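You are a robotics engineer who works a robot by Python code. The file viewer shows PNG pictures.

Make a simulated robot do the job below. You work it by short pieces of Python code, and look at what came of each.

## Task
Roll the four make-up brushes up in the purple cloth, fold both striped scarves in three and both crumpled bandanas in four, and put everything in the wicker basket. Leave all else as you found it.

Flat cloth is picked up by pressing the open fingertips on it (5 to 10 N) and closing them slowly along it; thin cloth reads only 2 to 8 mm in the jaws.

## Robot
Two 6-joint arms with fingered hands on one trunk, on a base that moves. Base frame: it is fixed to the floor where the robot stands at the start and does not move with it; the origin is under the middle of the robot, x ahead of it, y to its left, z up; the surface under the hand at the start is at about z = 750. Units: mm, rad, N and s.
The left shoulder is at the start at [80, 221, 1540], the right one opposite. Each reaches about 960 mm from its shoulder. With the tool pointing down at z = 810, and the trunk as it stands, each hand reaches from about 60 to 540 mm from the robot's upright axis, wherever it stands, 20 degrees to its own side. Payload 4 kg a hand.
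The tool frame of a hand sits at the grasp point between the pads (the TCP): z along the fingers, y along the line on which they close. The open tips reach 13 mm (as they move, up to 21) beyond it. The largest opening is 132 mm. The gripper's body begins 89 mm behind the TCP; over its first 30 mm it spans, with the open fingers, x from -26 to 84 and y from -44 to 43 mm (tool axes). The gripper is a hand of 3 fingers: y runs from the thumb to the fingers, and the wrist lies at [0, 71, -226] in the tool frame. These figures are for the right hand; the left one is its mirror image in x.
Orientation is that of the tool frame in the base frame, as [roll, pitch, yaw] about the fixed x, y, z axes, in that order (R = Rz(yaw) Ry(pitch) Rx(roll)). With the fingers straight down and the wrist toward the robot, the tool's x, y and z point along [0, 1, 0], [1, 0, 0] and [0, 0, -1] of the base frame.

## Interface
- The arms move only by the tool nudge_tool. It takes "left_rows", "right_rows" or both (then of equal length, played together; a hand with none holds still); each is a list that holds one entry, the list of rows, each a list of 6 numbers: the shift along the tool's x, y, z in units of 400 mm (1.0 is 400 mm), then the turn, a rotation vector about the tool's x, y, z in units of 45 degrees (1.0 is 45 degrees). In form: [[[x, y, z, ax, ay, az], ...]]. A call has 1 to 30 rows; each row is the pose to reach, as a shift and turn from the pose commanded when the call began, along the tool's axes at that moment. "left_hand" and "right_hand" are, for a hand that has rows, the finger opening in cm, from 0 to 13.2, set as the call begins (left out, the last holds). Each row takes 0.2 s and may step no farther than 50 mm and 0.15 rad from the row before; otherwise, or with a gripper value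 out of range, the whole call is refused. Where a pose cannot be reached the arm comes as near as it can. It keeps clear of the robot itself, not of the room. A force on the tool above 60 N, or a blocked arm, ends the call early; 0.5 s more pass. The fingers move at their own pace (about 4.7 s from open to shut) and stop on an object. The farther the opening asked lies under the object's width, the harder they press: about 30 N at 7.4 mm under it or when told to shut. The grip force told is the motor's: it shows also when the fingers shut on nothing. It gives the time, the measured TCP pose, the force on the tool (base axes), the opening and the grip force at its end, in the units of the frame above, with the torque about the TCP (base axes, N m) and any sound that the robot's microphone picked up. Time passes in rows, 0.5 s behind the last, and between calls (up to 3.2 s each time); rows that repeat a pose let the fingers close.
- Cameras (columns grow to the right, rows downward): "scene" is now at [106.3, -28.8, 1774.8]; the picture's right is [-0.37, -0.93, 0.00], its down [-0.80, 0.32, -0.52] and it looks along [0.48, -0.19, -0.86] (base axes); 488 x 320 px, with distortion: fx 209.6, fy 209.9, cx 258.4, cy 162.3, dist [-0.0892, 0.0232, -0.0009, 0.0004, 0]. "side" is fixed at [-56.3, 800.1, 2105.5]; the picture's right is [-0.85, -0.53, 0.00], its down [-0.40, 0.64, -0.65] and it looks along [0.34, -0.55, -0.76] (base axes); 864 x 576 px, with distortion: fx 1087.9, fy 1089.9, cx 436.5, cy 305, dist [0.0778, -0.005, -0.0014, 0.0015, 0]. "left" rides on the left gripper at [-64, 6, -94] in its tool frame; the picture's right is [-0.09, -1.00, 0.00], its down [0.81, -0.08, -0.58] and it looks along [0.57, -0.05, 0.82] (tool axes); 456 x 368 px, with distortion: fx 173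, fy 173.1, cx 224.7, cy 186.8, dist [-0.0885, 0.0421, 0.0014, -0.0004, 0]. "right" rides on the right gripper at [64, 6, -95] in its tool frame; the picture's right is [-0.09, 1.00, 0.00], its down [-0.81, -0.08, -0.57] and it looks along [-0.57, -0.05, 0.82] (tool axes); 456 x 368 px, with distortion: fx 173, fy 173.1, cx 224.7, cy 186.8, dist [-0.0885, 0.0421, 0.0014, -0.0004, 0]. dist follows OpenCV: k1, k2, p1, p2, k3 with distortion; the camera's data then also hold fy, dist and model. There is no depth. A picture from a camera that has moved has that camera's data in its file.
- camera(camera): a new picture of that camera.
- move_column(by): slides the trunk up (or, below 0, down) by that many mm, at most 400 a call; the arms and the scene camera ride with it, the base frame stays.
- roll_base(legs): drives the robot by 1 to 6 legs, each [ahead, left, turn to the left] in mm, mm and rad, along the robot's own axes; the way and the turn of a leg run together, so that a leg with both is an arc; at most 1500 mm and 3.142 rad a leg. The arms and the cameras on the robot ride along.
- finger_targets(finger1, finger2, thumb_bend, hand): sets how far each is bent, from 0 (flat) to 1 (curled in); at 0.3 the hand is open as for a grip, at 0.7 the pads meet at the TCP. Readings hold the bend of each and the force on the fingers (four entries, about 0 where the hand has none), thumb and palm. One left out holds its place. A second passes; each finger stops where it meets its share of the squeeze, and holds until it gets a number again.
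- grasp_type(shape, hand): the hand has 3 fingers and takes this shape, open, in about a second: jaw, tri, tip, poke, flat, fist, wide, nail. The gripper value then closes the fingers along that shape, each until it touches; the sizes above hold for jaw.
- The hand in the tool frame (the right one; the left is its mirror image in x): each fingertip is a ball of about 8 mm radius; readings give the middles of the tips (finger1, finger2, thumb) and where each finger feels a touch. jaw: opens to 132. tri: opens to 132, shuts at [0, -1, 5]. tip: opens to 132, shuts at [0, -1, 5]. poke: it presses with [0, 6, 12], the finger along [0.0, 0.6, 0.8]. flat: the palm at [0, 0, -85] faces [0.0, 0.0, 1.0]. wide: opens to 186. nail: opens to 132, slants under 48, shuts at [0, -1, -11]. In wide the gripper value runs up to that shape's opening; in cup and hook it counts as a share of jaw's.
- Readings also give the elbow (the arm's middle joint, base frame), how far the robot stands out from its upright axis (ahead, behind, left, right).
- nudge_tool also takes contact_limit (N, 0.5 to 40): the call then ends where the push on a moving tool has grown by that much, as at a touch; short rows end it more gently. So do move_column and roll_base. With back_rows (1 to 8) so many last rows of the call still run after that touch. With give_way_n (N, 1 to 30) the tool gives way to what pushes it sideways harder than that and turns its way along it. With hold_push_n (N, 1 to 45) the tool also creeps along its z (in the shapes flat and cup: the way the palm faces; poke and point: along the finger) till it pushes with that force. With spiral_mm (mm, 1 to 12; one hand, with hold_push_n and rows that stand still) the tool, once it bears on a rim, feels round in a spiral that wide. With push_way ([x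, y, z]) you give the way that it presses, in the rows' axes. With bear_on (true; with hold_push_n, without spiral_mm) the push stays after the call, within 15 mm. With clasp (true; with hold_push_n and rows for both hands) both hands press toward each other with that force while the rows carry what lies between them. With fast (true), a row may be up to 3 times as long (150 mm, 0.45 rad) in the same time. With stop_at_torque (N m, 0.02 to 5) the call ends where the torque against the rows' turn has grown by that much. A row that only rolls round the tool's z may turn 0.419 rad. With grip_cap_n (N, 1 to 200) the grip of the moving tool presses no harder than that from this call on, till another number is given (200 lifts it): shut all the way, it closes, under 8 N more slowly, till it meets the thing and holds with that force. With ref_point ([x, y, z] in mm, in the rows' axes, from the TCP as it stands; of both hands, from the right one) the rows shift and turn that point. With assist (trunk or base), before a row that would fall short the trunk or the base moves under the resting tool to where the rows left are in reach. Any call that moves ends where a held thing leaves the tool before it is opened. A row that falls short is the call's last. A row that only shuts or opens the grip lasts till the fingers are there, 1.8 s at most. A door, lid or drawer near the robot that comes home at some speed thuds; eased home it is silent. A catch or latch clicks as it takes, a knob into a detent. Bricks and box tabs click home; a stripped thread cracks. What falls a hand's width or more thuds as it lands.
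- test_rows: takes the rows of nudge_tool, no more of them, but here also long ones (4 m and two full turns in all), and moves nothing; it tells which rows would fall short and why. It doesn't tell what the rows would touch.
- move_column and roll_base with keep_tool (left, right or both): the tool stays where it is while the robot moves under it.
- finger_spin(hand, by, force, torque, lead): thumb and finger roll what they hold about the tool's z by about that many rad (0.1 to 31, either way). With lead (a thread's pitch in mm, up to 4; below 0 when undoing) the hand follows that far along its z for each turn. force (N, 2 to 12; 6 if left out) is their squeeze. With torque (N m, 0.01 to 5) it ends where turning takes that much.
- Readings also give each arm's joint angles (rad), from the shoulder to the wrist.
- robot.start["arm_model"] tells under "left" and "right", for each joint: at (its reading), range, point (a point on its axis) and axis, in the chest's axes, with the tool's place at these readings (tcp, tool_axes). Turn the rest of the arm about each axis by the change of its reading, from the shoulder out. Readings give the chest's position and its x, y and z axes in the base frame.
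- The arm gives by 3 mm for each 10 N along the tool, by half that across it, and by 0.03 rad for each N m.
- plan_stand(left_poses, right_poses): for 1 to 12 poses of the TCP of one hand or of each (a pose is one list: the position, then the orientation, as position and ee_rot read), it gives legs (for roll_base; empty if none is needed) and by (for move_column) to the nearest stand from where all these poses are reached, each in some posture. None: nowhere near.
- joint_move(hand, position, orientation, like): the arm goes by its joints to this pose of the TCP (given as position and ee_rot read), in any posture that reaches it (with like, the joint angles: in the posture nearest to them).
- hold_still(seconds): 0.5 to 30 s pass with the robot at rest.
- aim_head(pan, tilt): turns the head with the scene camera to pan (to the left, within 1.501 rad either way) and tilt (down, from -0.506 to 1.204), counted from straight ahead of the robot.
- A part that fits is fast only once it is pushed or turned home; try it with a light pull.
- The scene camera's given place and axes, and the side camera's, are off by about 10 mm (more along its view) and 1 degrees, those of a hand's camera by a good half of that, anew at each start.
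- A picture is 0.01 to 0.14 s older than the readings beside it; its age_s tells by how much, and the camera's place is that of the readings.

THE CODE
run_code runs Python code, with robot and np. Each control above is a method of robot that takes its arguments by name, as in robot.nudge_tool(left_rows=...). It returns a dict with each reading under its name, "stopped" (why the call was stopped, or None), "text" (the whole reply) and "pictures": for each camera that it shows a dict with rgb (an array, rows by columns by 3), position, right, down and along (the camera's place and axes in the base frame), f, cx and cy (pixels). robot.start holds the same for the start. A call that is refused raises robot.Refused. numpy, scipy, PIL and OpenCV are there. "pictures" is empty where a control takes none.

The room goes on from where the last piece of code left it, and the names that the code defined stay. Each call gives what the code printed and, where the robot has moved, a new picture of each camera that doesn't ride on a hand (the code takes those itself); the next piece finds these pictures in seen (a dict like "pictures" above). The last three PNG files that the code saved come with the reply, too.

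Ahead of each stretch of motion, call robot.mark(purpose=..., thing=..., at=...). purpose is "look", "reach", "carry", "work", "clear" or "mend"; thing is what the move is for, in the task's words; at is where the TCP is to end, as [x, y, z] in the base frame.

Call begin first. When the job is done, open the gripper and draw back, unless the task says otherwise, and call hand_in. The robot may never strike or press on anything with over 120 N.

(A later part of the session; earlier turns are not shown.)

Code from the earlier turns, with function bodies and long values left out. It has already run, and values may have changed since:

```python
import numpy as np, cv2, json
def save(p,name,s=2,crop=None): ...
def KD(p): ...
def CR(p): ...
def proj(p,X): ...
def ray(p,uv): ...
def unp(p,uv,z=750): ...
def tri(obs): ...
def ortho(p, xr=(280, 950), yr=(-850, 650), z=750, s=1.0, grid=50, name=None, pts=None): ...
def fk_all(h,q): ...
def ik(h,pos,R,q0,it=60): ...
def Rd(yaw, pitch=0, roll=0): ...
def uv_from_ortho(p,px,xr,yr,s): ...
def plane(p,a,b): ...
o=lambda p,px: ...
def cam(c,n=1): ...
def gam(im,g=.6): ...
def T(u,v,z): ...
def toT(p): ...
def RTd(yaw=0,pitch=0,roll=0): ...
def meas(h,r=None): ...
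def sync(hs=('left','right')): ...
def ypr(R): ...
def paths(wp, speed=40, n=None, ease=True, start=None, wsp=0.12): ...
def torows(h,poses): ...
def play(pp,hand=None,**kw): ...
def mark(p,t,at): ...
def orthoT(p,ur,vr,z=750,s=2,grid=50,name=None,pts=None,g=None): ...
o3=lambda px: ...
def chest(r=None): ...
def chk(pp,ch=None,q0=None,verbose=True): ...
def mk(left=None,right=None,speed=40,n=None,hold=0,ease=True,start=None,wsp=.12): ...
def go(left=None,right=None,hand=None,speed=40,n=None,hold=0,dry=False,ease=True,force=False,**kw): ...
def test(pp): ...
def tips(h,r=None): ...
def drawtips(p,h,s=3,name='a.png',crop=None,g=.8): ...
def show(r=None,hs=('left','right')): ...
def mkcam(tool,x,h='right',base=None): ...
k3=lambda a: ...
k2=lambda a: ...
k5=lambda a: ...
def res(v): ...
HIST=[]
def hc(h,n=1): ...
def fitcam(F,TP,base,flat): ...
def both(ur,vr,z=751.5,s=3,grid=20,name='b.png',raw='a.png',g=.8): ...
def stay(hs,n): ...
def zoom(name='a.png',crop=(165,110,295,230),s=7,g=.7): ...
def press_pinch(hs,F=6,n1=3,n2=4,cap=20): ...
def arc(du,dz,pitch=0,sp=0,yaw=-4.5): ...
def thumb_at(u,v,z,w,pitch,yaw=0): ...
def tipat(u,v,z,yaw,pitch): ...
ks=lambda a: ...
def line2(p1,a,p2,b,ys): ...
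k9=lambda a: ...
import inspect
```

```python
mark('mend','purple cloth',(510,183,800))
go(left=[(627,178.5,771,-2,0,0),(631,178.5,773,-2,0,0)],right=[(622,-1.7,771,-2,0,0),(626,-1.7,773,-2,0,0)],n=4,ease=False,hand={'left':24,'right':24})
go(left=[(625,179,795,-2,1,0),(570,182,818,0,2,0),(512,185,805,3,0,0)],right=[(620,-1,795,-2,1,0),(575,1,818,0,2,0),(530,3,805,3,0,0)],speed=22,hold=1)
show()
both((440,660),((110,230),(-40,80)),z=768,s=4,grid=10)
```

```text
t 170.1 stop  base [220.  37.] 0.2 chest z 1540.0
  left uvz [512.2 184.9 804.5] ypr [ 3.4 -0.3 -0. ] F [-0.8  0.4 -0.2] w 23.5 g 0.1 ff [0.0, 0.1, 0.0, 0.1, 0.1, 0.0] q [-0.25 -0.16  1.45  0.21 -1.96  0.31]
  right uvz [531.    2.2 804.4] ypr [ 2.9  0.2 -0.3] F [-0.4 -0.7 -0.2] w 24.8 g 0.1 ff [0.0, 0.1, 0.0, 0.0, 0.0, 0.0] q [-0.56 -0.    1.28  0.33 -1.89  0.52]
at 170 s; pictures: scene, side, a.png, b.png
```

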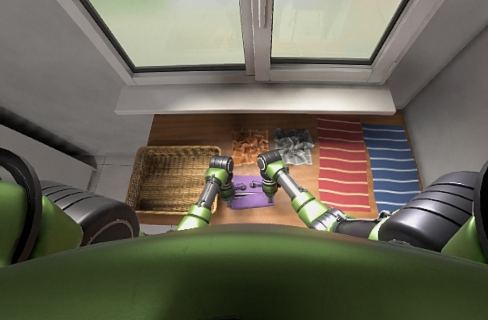

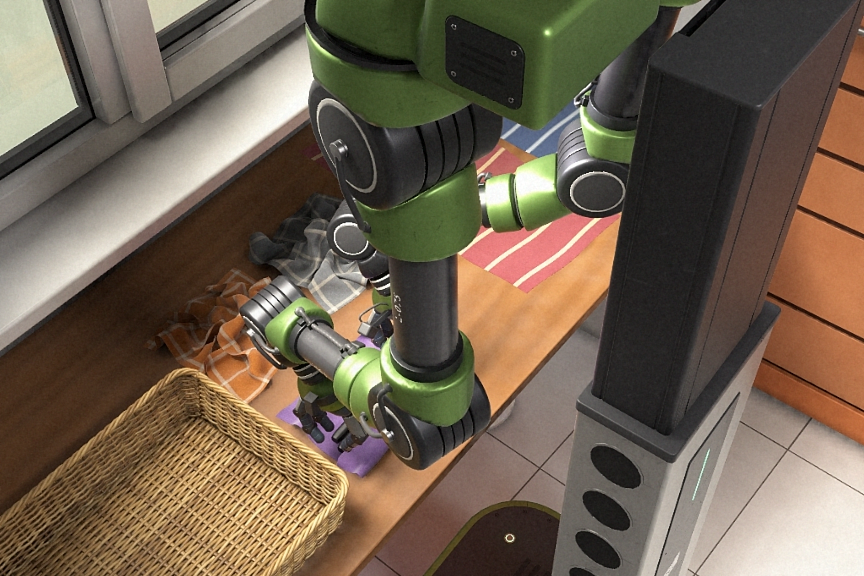

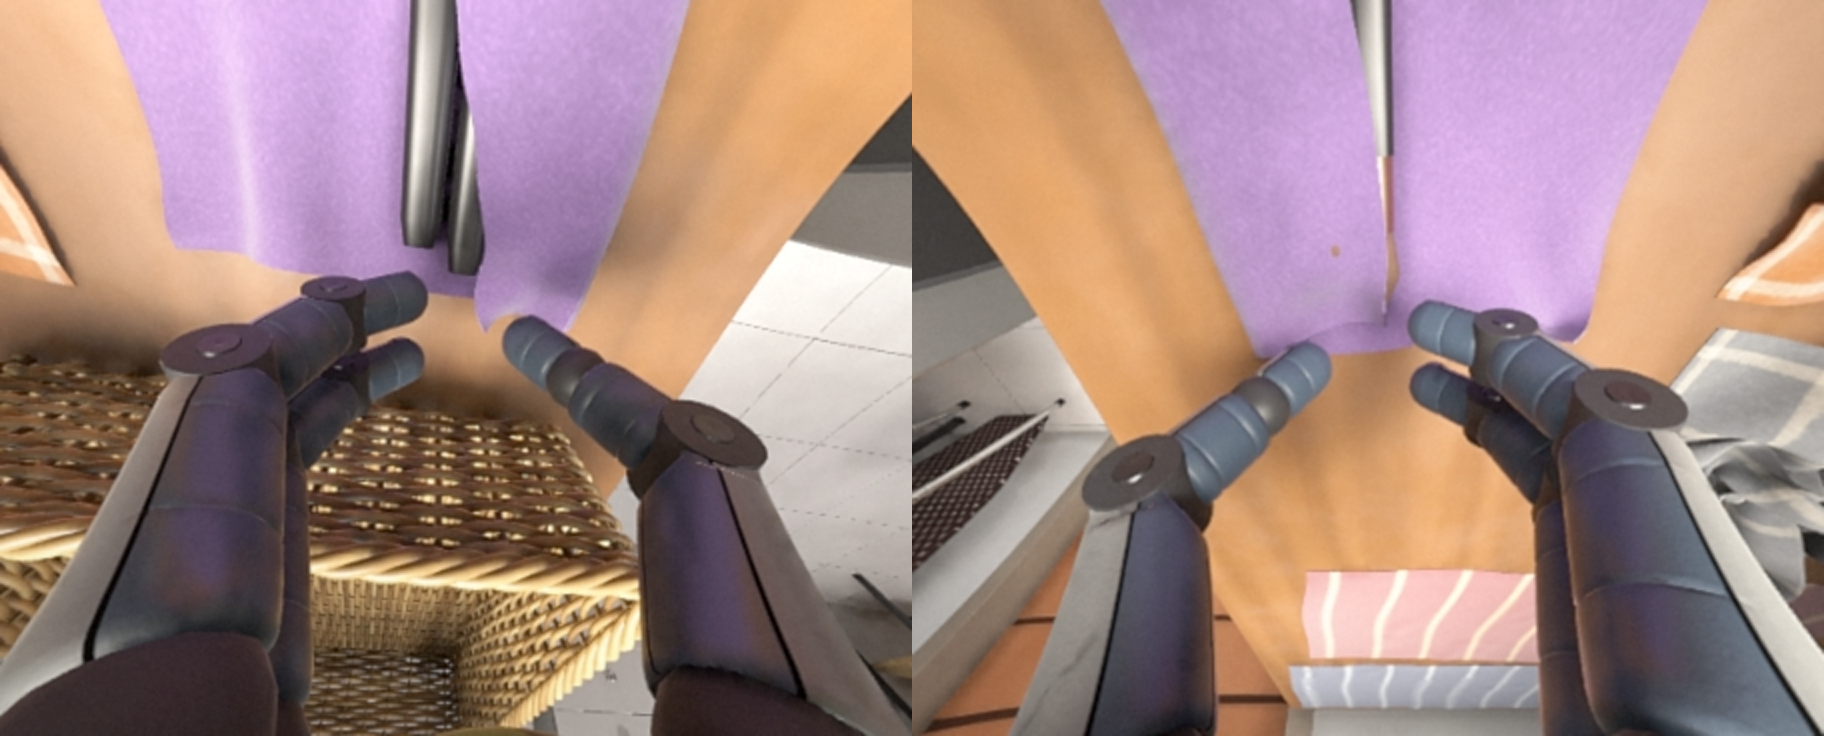

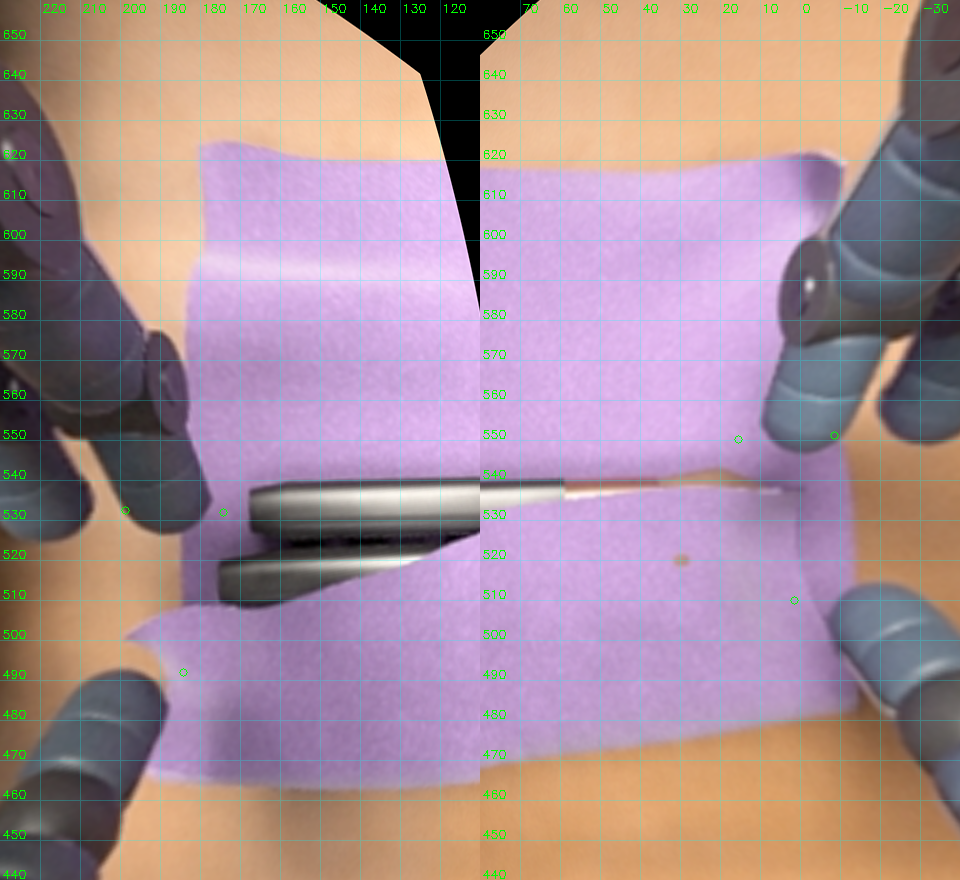

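```python
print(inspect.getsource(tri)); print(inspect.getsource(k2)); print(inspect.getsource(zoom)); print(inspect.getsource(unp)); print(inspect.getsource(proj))
L0,R0,L1,R1,L2,R2=HIST[-6:]
def kk(x,y,right=False): return ((x-(912 if right else 0)+.5)/2-.5,(y+.5)/2-.5)
print('left corner',toT(tri([(L0,kk(561,327)),(L1,kk(775,406)),(L2,kk(487,333))])))
print('right corner',toT(tri([(R1,kk(1142,390,1)),(R2,kk(1385,326,1))])))
print('spot',toT(tri([(R0,kk(1269,241,1)),(R1,kk(1036,312,1)),(R2,kk(1335,251,1))])))
print('b2 end',toT(tri([(L1,kk(735,322)),(L2,kk(417,245))])))
print('b3 end',toT(tri([(L1,kk(772,346)),(L2,kk(463,273))])))
```

```text
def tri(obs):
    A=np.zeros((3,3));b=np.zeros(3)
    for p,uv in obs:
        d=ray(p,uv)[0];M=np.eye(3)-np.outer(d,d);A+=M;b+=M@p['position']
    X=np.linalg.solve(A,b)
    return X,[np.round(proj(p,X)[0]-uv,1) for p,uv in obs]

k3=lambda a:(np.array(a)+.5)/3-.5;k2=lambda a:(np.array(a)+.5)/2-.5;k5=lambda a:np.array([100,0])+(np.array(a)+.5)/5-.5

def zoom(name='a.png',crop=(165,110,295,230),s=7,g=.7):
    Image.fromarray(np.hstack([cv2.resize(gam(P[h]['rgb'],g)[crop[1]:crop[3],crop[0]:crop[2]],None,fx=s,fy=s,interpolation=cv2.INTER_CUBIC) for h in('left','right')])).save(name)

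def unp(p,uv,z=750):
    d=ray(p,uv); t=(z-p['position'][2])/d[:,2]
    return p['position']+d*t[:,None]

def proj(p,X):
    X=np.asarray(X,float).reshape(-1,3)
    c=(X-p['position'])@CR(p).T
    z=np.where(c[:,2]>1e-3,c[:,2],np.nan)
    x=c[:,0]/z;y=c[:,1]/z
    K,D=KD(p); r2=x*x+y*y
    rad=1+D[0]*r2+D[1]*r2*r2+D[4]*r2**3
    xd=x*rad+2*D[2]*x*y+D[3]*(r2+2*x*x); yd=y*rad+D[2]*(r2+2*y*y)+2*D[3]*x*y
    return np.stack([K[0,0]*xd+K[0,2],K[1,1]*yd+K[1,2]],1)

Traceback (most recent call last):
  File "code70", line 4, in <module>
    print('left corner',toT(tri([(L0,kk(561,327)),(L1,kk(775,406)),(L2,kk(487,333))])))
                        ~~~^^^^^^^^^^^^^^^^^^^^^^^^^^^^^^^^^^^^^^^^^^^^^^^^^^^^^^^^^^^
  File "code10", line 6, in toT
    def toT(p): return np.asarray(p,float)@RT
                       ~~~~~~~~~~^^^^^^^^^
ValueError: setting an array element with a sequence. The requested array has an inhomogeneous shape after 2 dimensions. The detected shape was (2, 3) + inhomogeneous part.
at 170 s; pictures: none, as the robot has not moved
```

```python
def tt(name,obs):
    X,res=tri([(p,np.array(uv)) for p,uv in obs]);print(name,np.round(toT(X),1),[list(r) for r in res]);return toT(X)
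tt('left corner',[(L0,kk(561,327)),(L1,kk(775,406)),(L2,kk(487,333))])
tt('right corner',[(R1,kk(1142,390,1)),(R2,kk(1385,326,1))])
tt('spot',[(R0,kk(1269,241,1)),(R1,kk(1036,312,1)),(R2,kk(1335,251,1))])
tt('b2 end',[(L1,kk(735,322)),(L2,kk(417,245))])
tt('b3 end',[(L1,kk(772,346)),(L2,kk(463,273))])
zoom(crop=(165,90,315,220),s=6)
```

```text
left corner [500.8 201.2 763.8] [[np.float64(2.9), np.float64(-0.1)], [np.float64(-1.3), np.float64(0.4)], [np.float64(-2.4), np.float64(-0.4)]]
right corner [538.   -3.2 765.6] [[np.float64(-0.3), np.float64(-0.8)], [np.float64(0.1), np.float64(0.7)]]
spot [516.2  28.8 763.9] [[np.float64(5.4), np.float64(0.4)], [np.float64(-2.8), np.float64(-0.5)], [np.float64(-4.6), np.float64(-0.3)]]
b2 end [533.  168.8 760.7] [[np.float64(-0.1), np.float64(0.3)], [np.float64(0.1), np.float64(-0.3)]]
b3 end [513.3 177.4 759.7] [[np.float64(-0.2), np.float64(0.4)], [np.float64(0.1), np.float64(-0.4)]]
at 170 s; pictures: a.png
```

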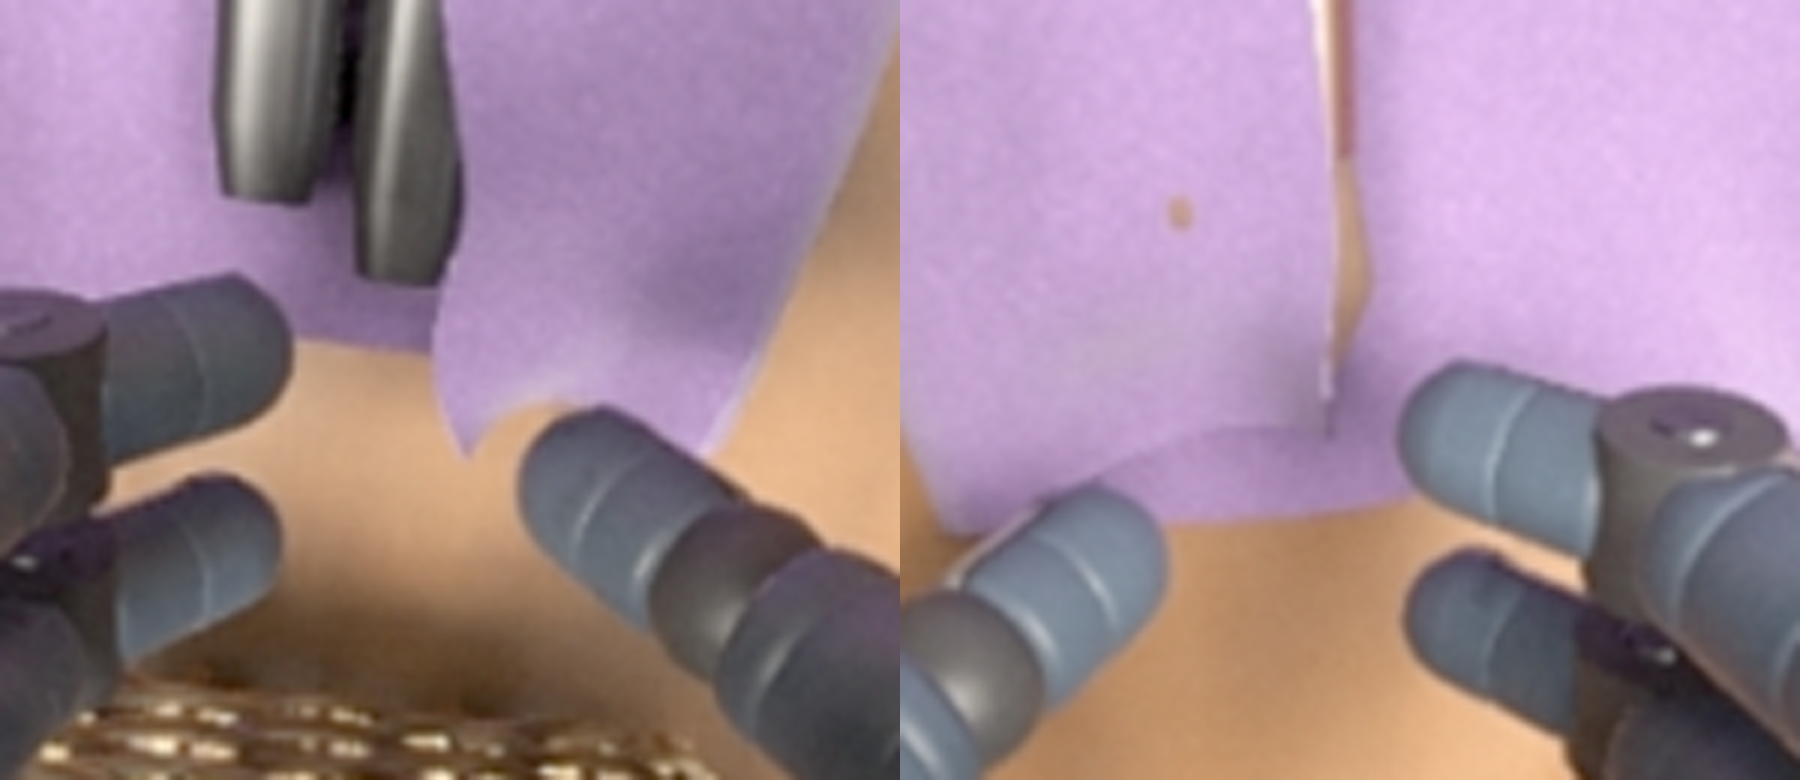

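```python
mark('mend','purple cloth',(501,183,778))
go(left=[(503,183,790,3,-1,0),(501,183,777.5,3,-2,0)],right=[(530,3.5,790,3,-1,0),(529.5,4,776.5,3,-2,0)],speed=7,hand={'left':21,'right':21},hold=1)
show()
both(None,None);zoom('b.png',crop=(165,90,315,220),s=6)
```

```text
t 171.6 stop  base [220.  37.] 0.2 chest z 1540.0
  left uvz [500.9 183.3 777.4] ypr [ 3.3 -2.3 -0. ] F [-0.6 -0.2  0.4] w 21.8 g 0.1 ff [0.0, 0.0, 0.0, 0.0, 0.1, 0.0] q [-0.26 -0.14  1.33  0.22 -1.89  0.3 ]
  right uvz [530.2   3.  776.6] ypr [ 2.9 -2.1  0. ] F [-0.3  0.2 -0.1] w 21.8 g 0.0 ff [0.0, 0.1, 0.0, 0.0, 0.0, 0.0] q [-0.55  0.06  1.11  0.34 -1.83  0.47]
at 172 s; pictures: scene, side, a.png, b.png
```

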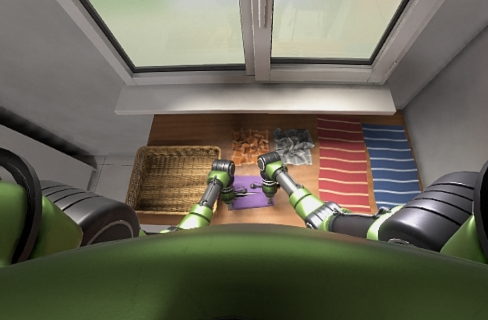

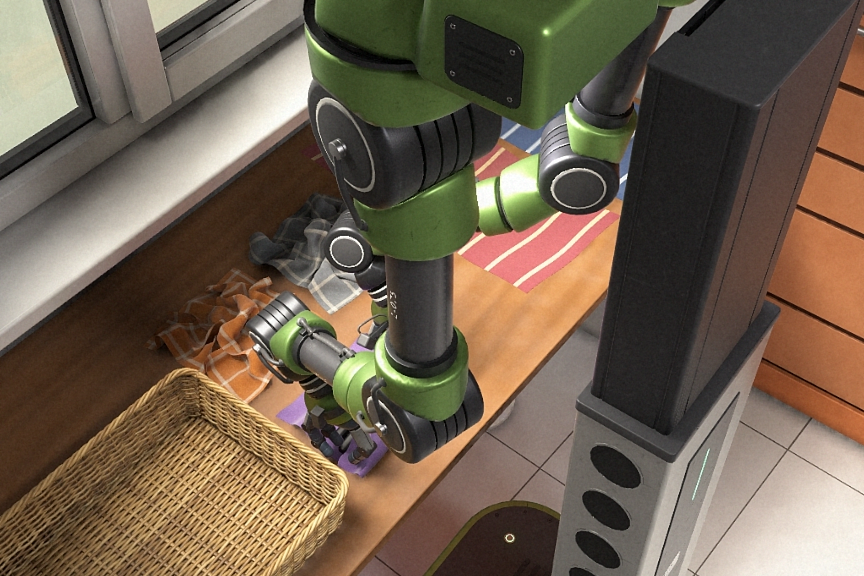

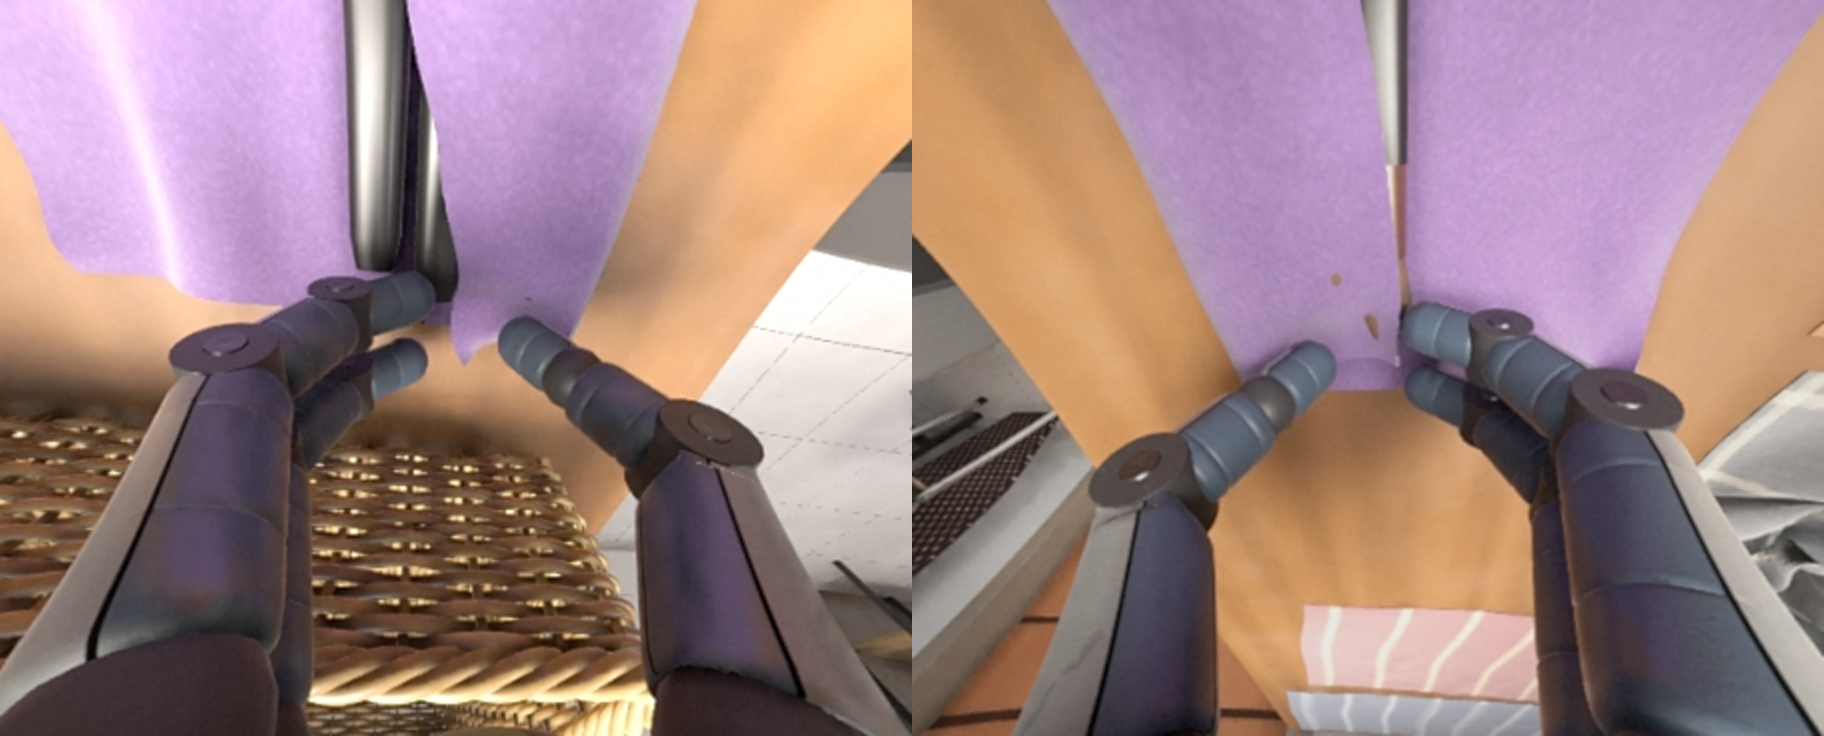

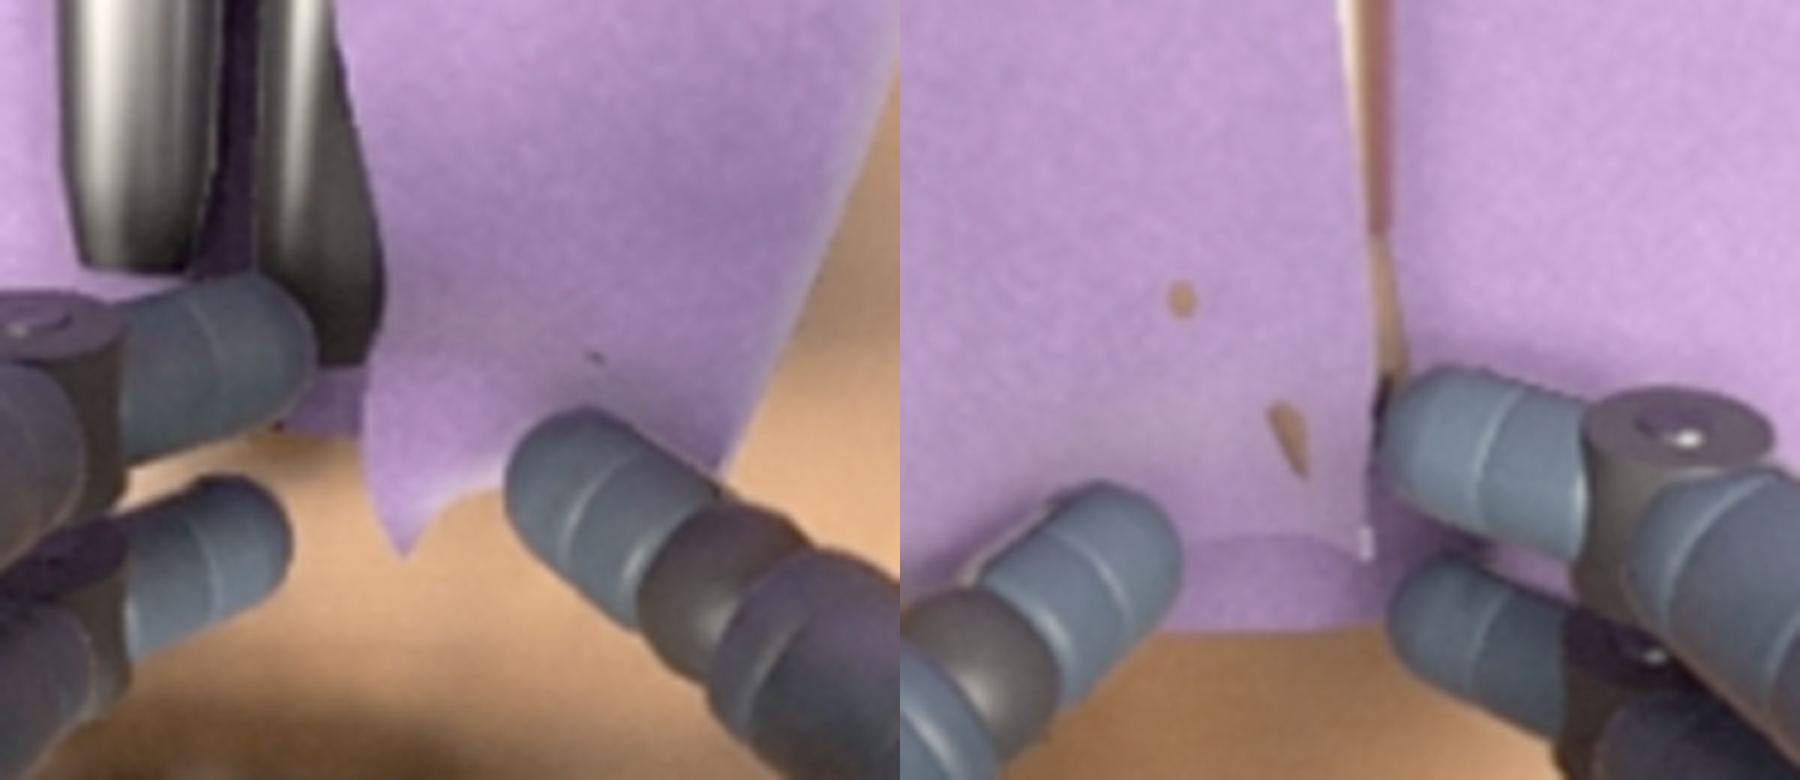

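```python
go(left=[(501,183,774,3,-2,0)],right=[(529.5,4,772.5,3,-2,0)],n=2,ease=False)
show()
play(stay(['left','right'],5),hand={'left':0,'right':0},grip_cap_n=20)
show()
both(None,None);zoom('b.png',crop=(165,90,315,220),s=6)
```

```text
t 172.4 stop  base [220.  37.] 0.2 chest z 1540.0
  left uvz [502.  183.5 774.6] ypr [ 3.3 -2.2 -0. ] F [ 0.5 -0.3  3. ] w 21.8 g 0.0 ff [2.3, 0.0, 0.1, 0.1, 0.0, 0.1] q [-0.26 -0.13  1.31  0.22 -1.88  0.3 ]
  right uvz [530.6   3.6 772.4] ypr [ 2.9 -2.   0. ] F [-0.7  0.   0.3] w 21.8 g 0.0 ff [0.2, 0.1, 0.0, 0.0, 0.0, 0.0] q [-0.55  0.07  1.09  0.34 -1.81  0.47]
  extra {'left_touch': [[-13.5, 14.4, 11.1], None, None]}
t 175.2 stop  base [220.  37.] 0.2 chest z 1540.0
  left uvz [501.1 182.9 773.7] ypr [ 3.3 -2.3 -0. ] F [-0.   0.1  0.1] w 0.0 g 2.8 ff [0.0, 0.0, 0.0, 0.1, 0.0, 0.0] q [-0.26 -0.13  1.31  0.22 -1.88  0.3 ]
  right uvz [530.5   3.6 772.4] ypr [ 2.9 -2.   0. ] F [-0.7 -0.3 -0.4] w 0.0 g 9.0 ff [0.0, 0.0, 0.0, 0.0, 0.0, 0.0] q [-0.55  0.07  1.09  0.34 -1.81  0.47]
  extra {'left_mean force': [0.1, 0.01, 1.23], 'right_mean force': [-0.41, -0.05, 0.43]}
at 175 s; pictures: scene, side, a.png, b.png
```

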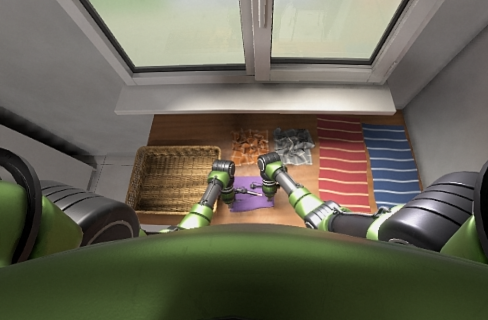

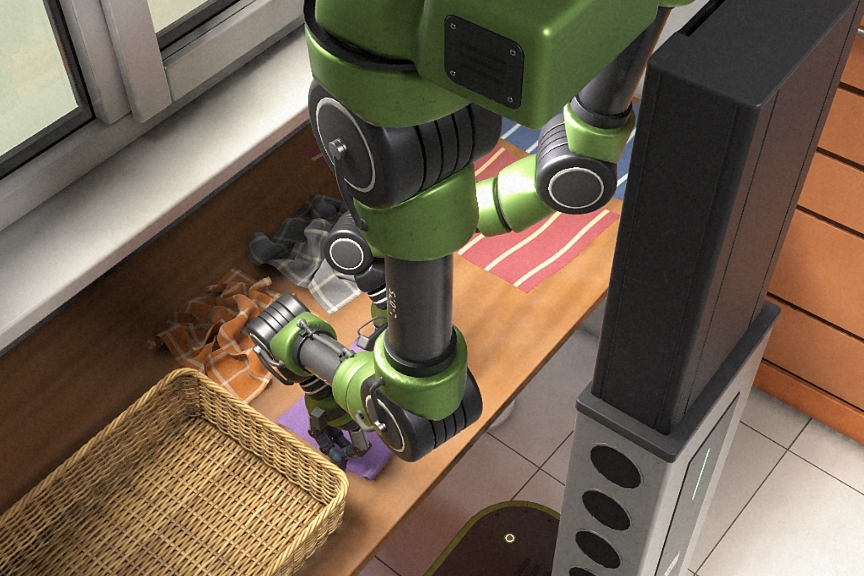

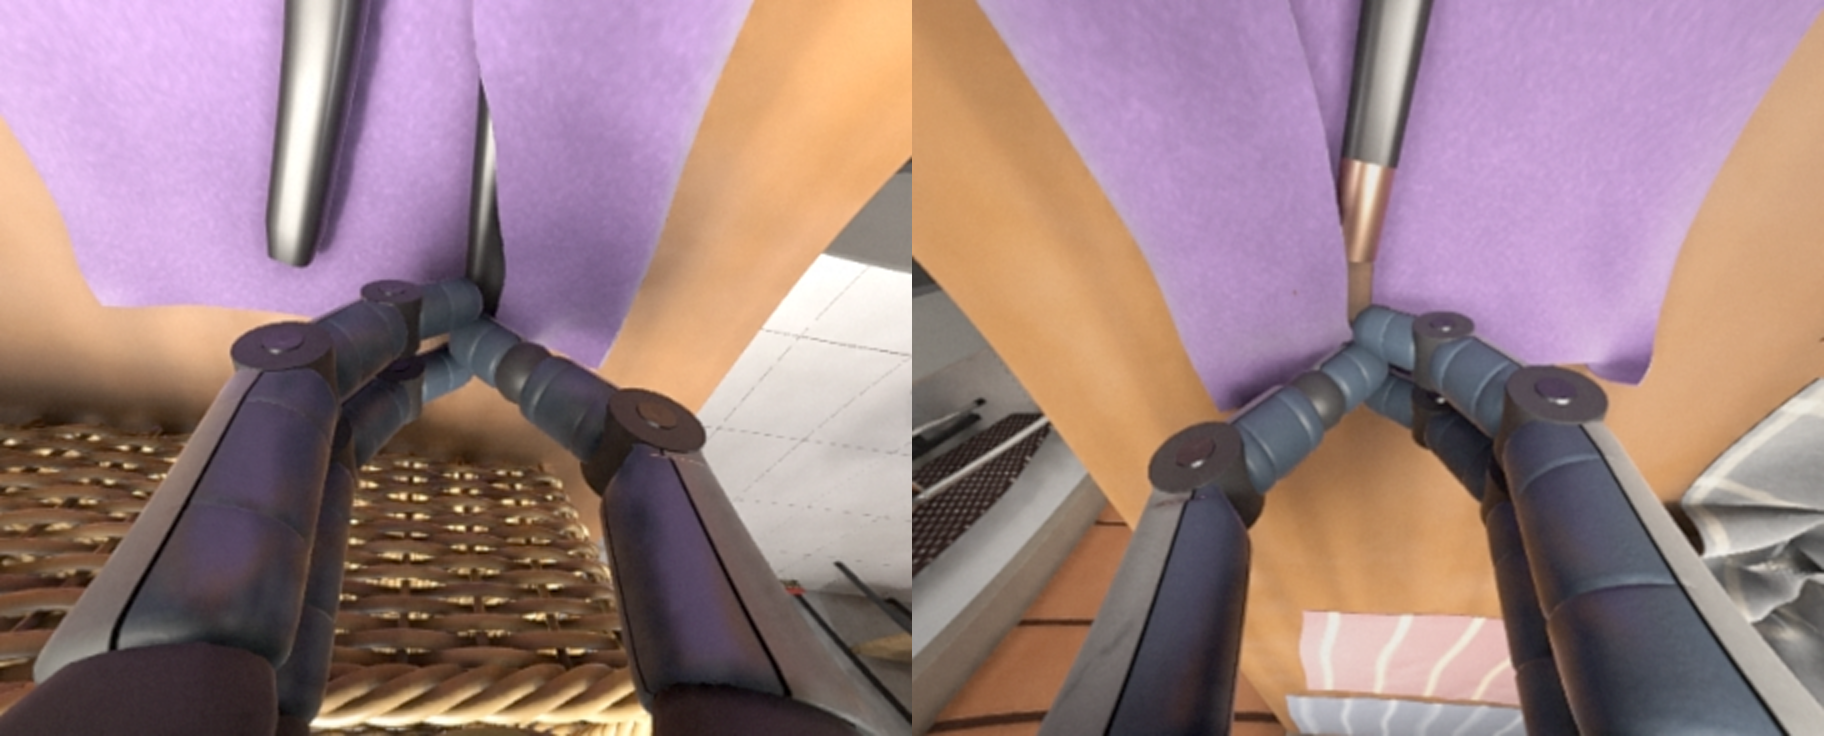

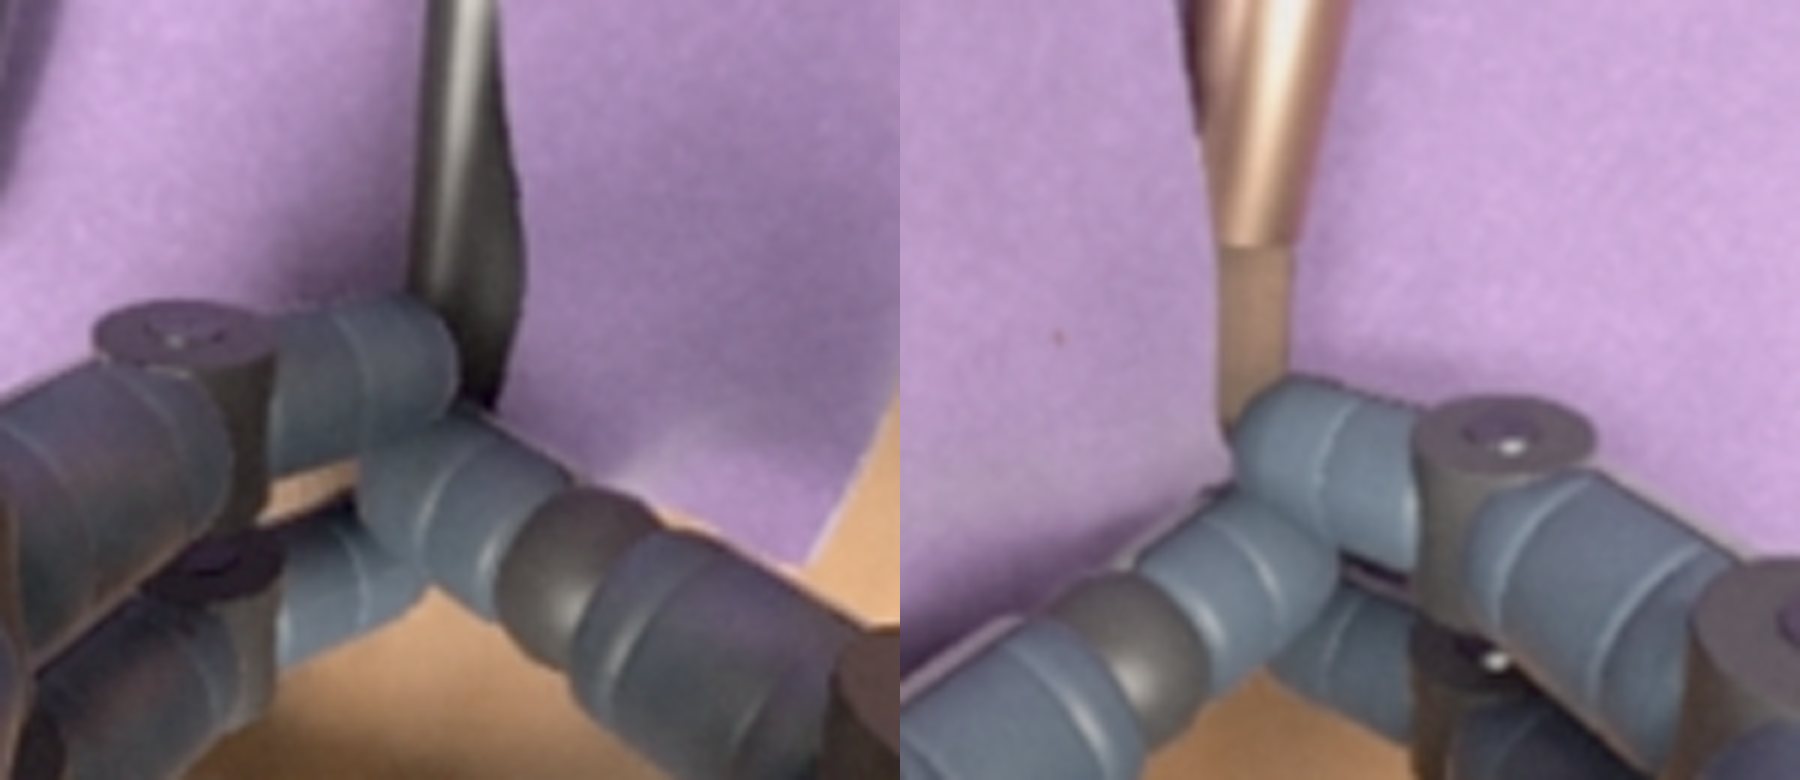

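```python
go(left=[(502,183,790,3,-1,0),(498,183,812,1,0,0)],right=[(530,4,790,3,-1,0),(515,3,812,1,0,0)],speed=9,hand={'left':26,'right':26},hold=1)
show()
both((440,660),((90,230),(-40,100)),z=763,s=4,grid=10)
```

```text
t 179.6 stop  base [220.  37.] 0.2 chest z 1539.9
  left uvz [498.5 183.1 811.2] ypr [ 1.4 -0.3 -0.1] F [ 0.5 -0.1 -0.4] w 25.0 g 0.2 ff [0.1, 0.0, 0.1, 0.0, 0.0, 0.0] q [-0.27 -0.2   1.5   0.21 -1.97  0.31]
  right uvz [515.8   2.5 811.7] ypr [ 1.  -0.1 -0.1] F [-0.3  0.4 -0.2] w 24.8 g 0.0 ff [0.0, 0.1, 0.0, 0.0, 0.0, 0.0] q [-0.57 -0.05  1.35  0.37 -1.9   0.58]
at 180 s; pictures: scene, side, a.png, b.png
```

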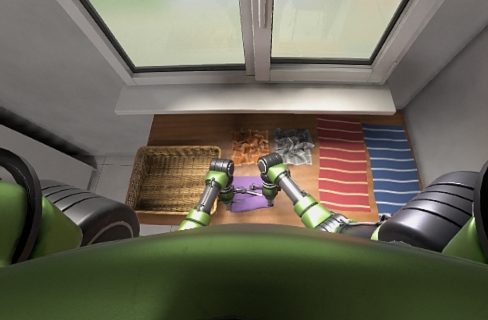

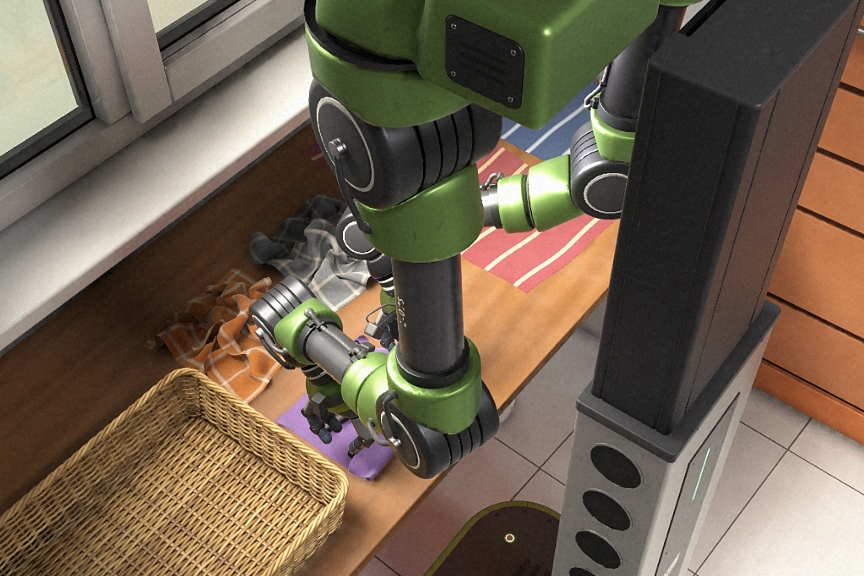

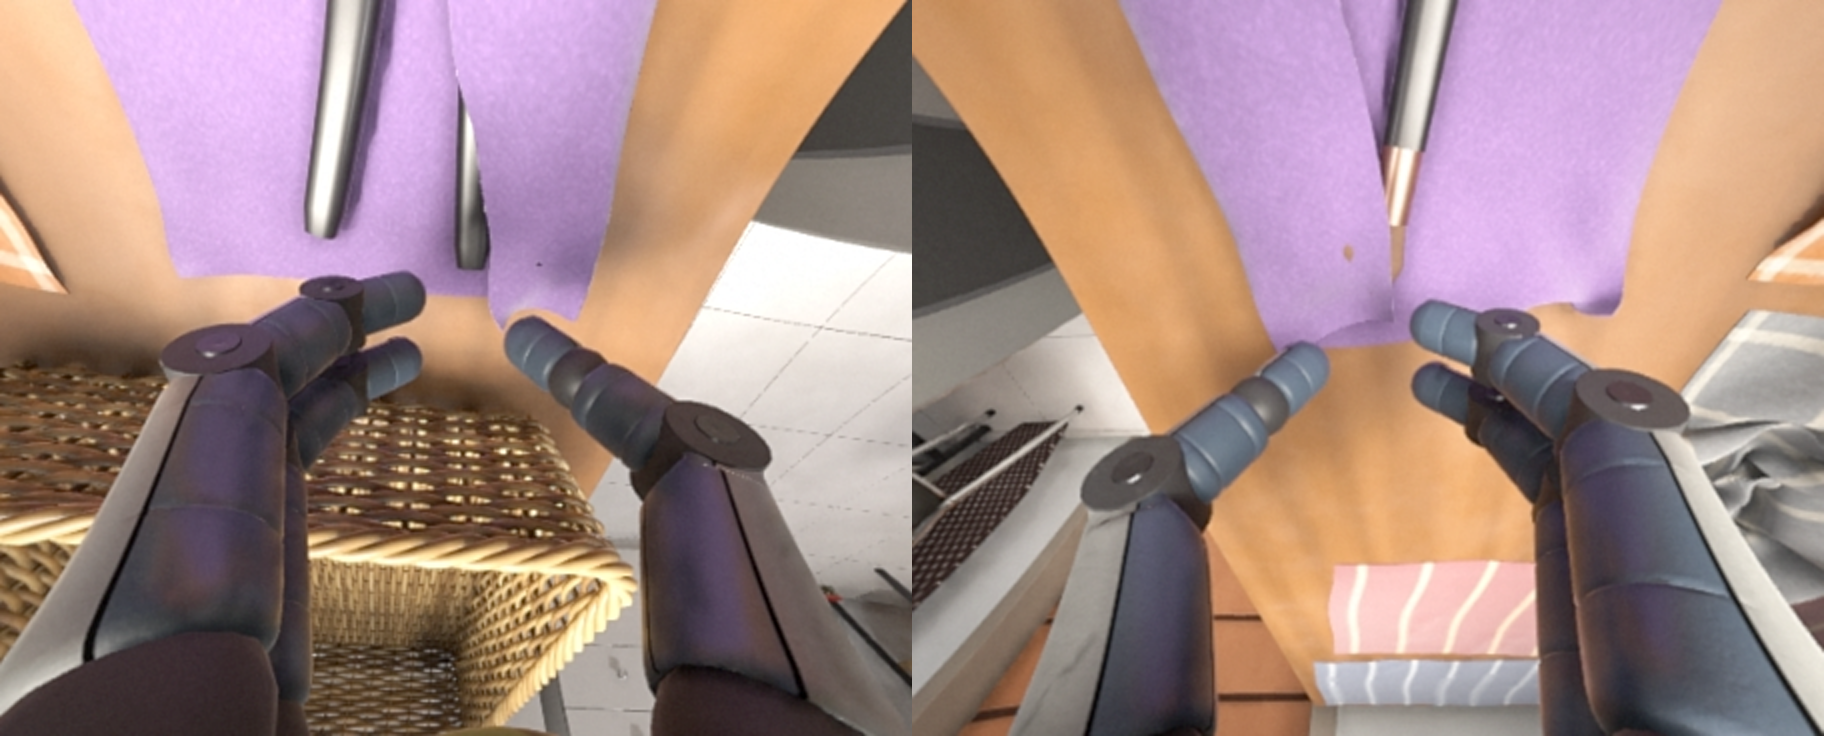

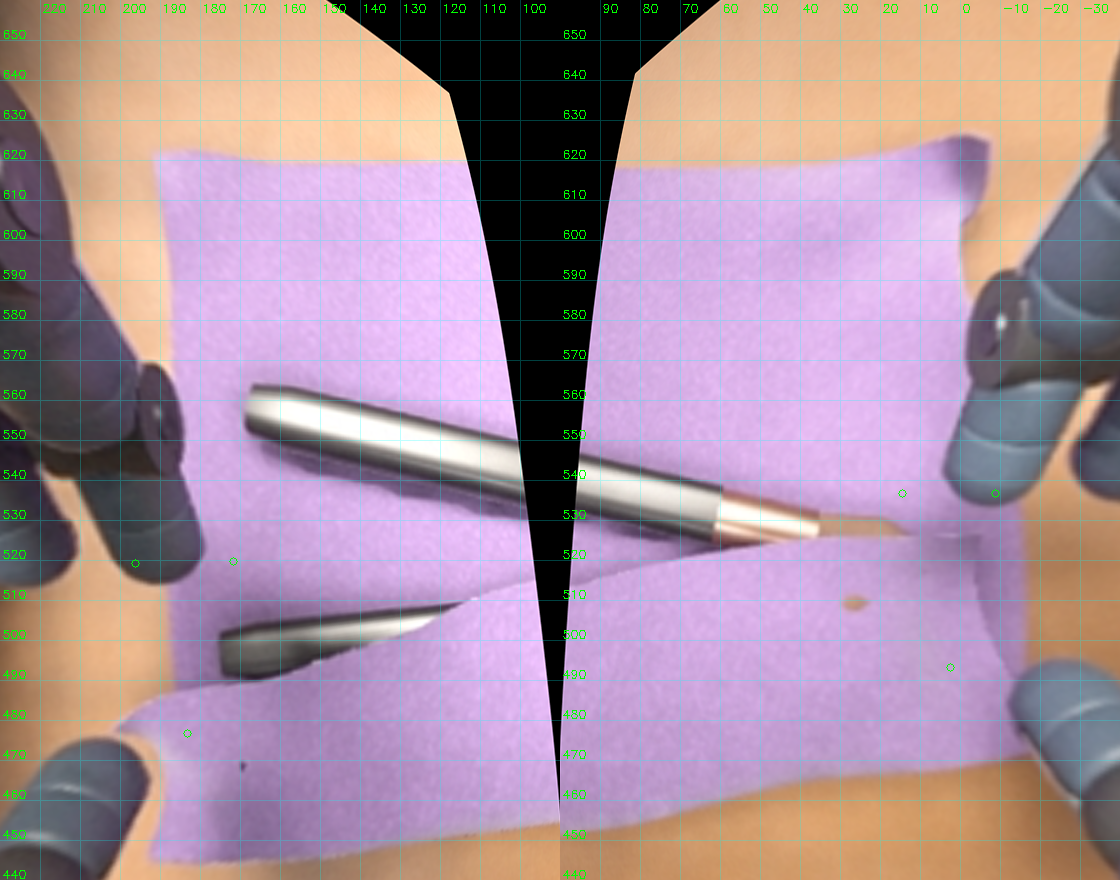

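```python
mark('mend','purple cloth',(485,141,784))
go(left=[(491,160,808,4,0,0),(486,142,797,6,-1,0),(485.5,141,786.5,6,-1,0)],right=[(508,-30,822,0,2,0),(500,-55,830,0,4,0),(498,-60,832,0,4,0)],speed=12,hand={'left':19},hold=1)
show()
both((440,600),((70,210),(-40,100)),z=768,s=4,grid=10)
```

```text
t 181.8 stop  base [220.  37.] 0.2 chest z 1540.0
  left uvz [486.  140.6 786. ] ypr [ 6.1 -1.3 -0.1] F [-0.1  0.2  0.6] w 19.1 g 0.1 ff [0.0, 0.1, 0.1, 0.0, 0.1, 0.1] q [-0.4  -0.16  1.38  0.34 -1.86  0.5 ]
  right uvz [498.1 -61.3 831.8] ypr [-0.2  4.1 -0.1] F [-0.2  0.4  0.1] w 24.8 g 0.0 ff [0.0, 0.0, 0.0, 0.0, 0.0, 0.1] q [-0.44 -0.23  1.61  0.28 -1.94  0.48]
at 182 s; pictures: scene, side, a.png, b.png
```

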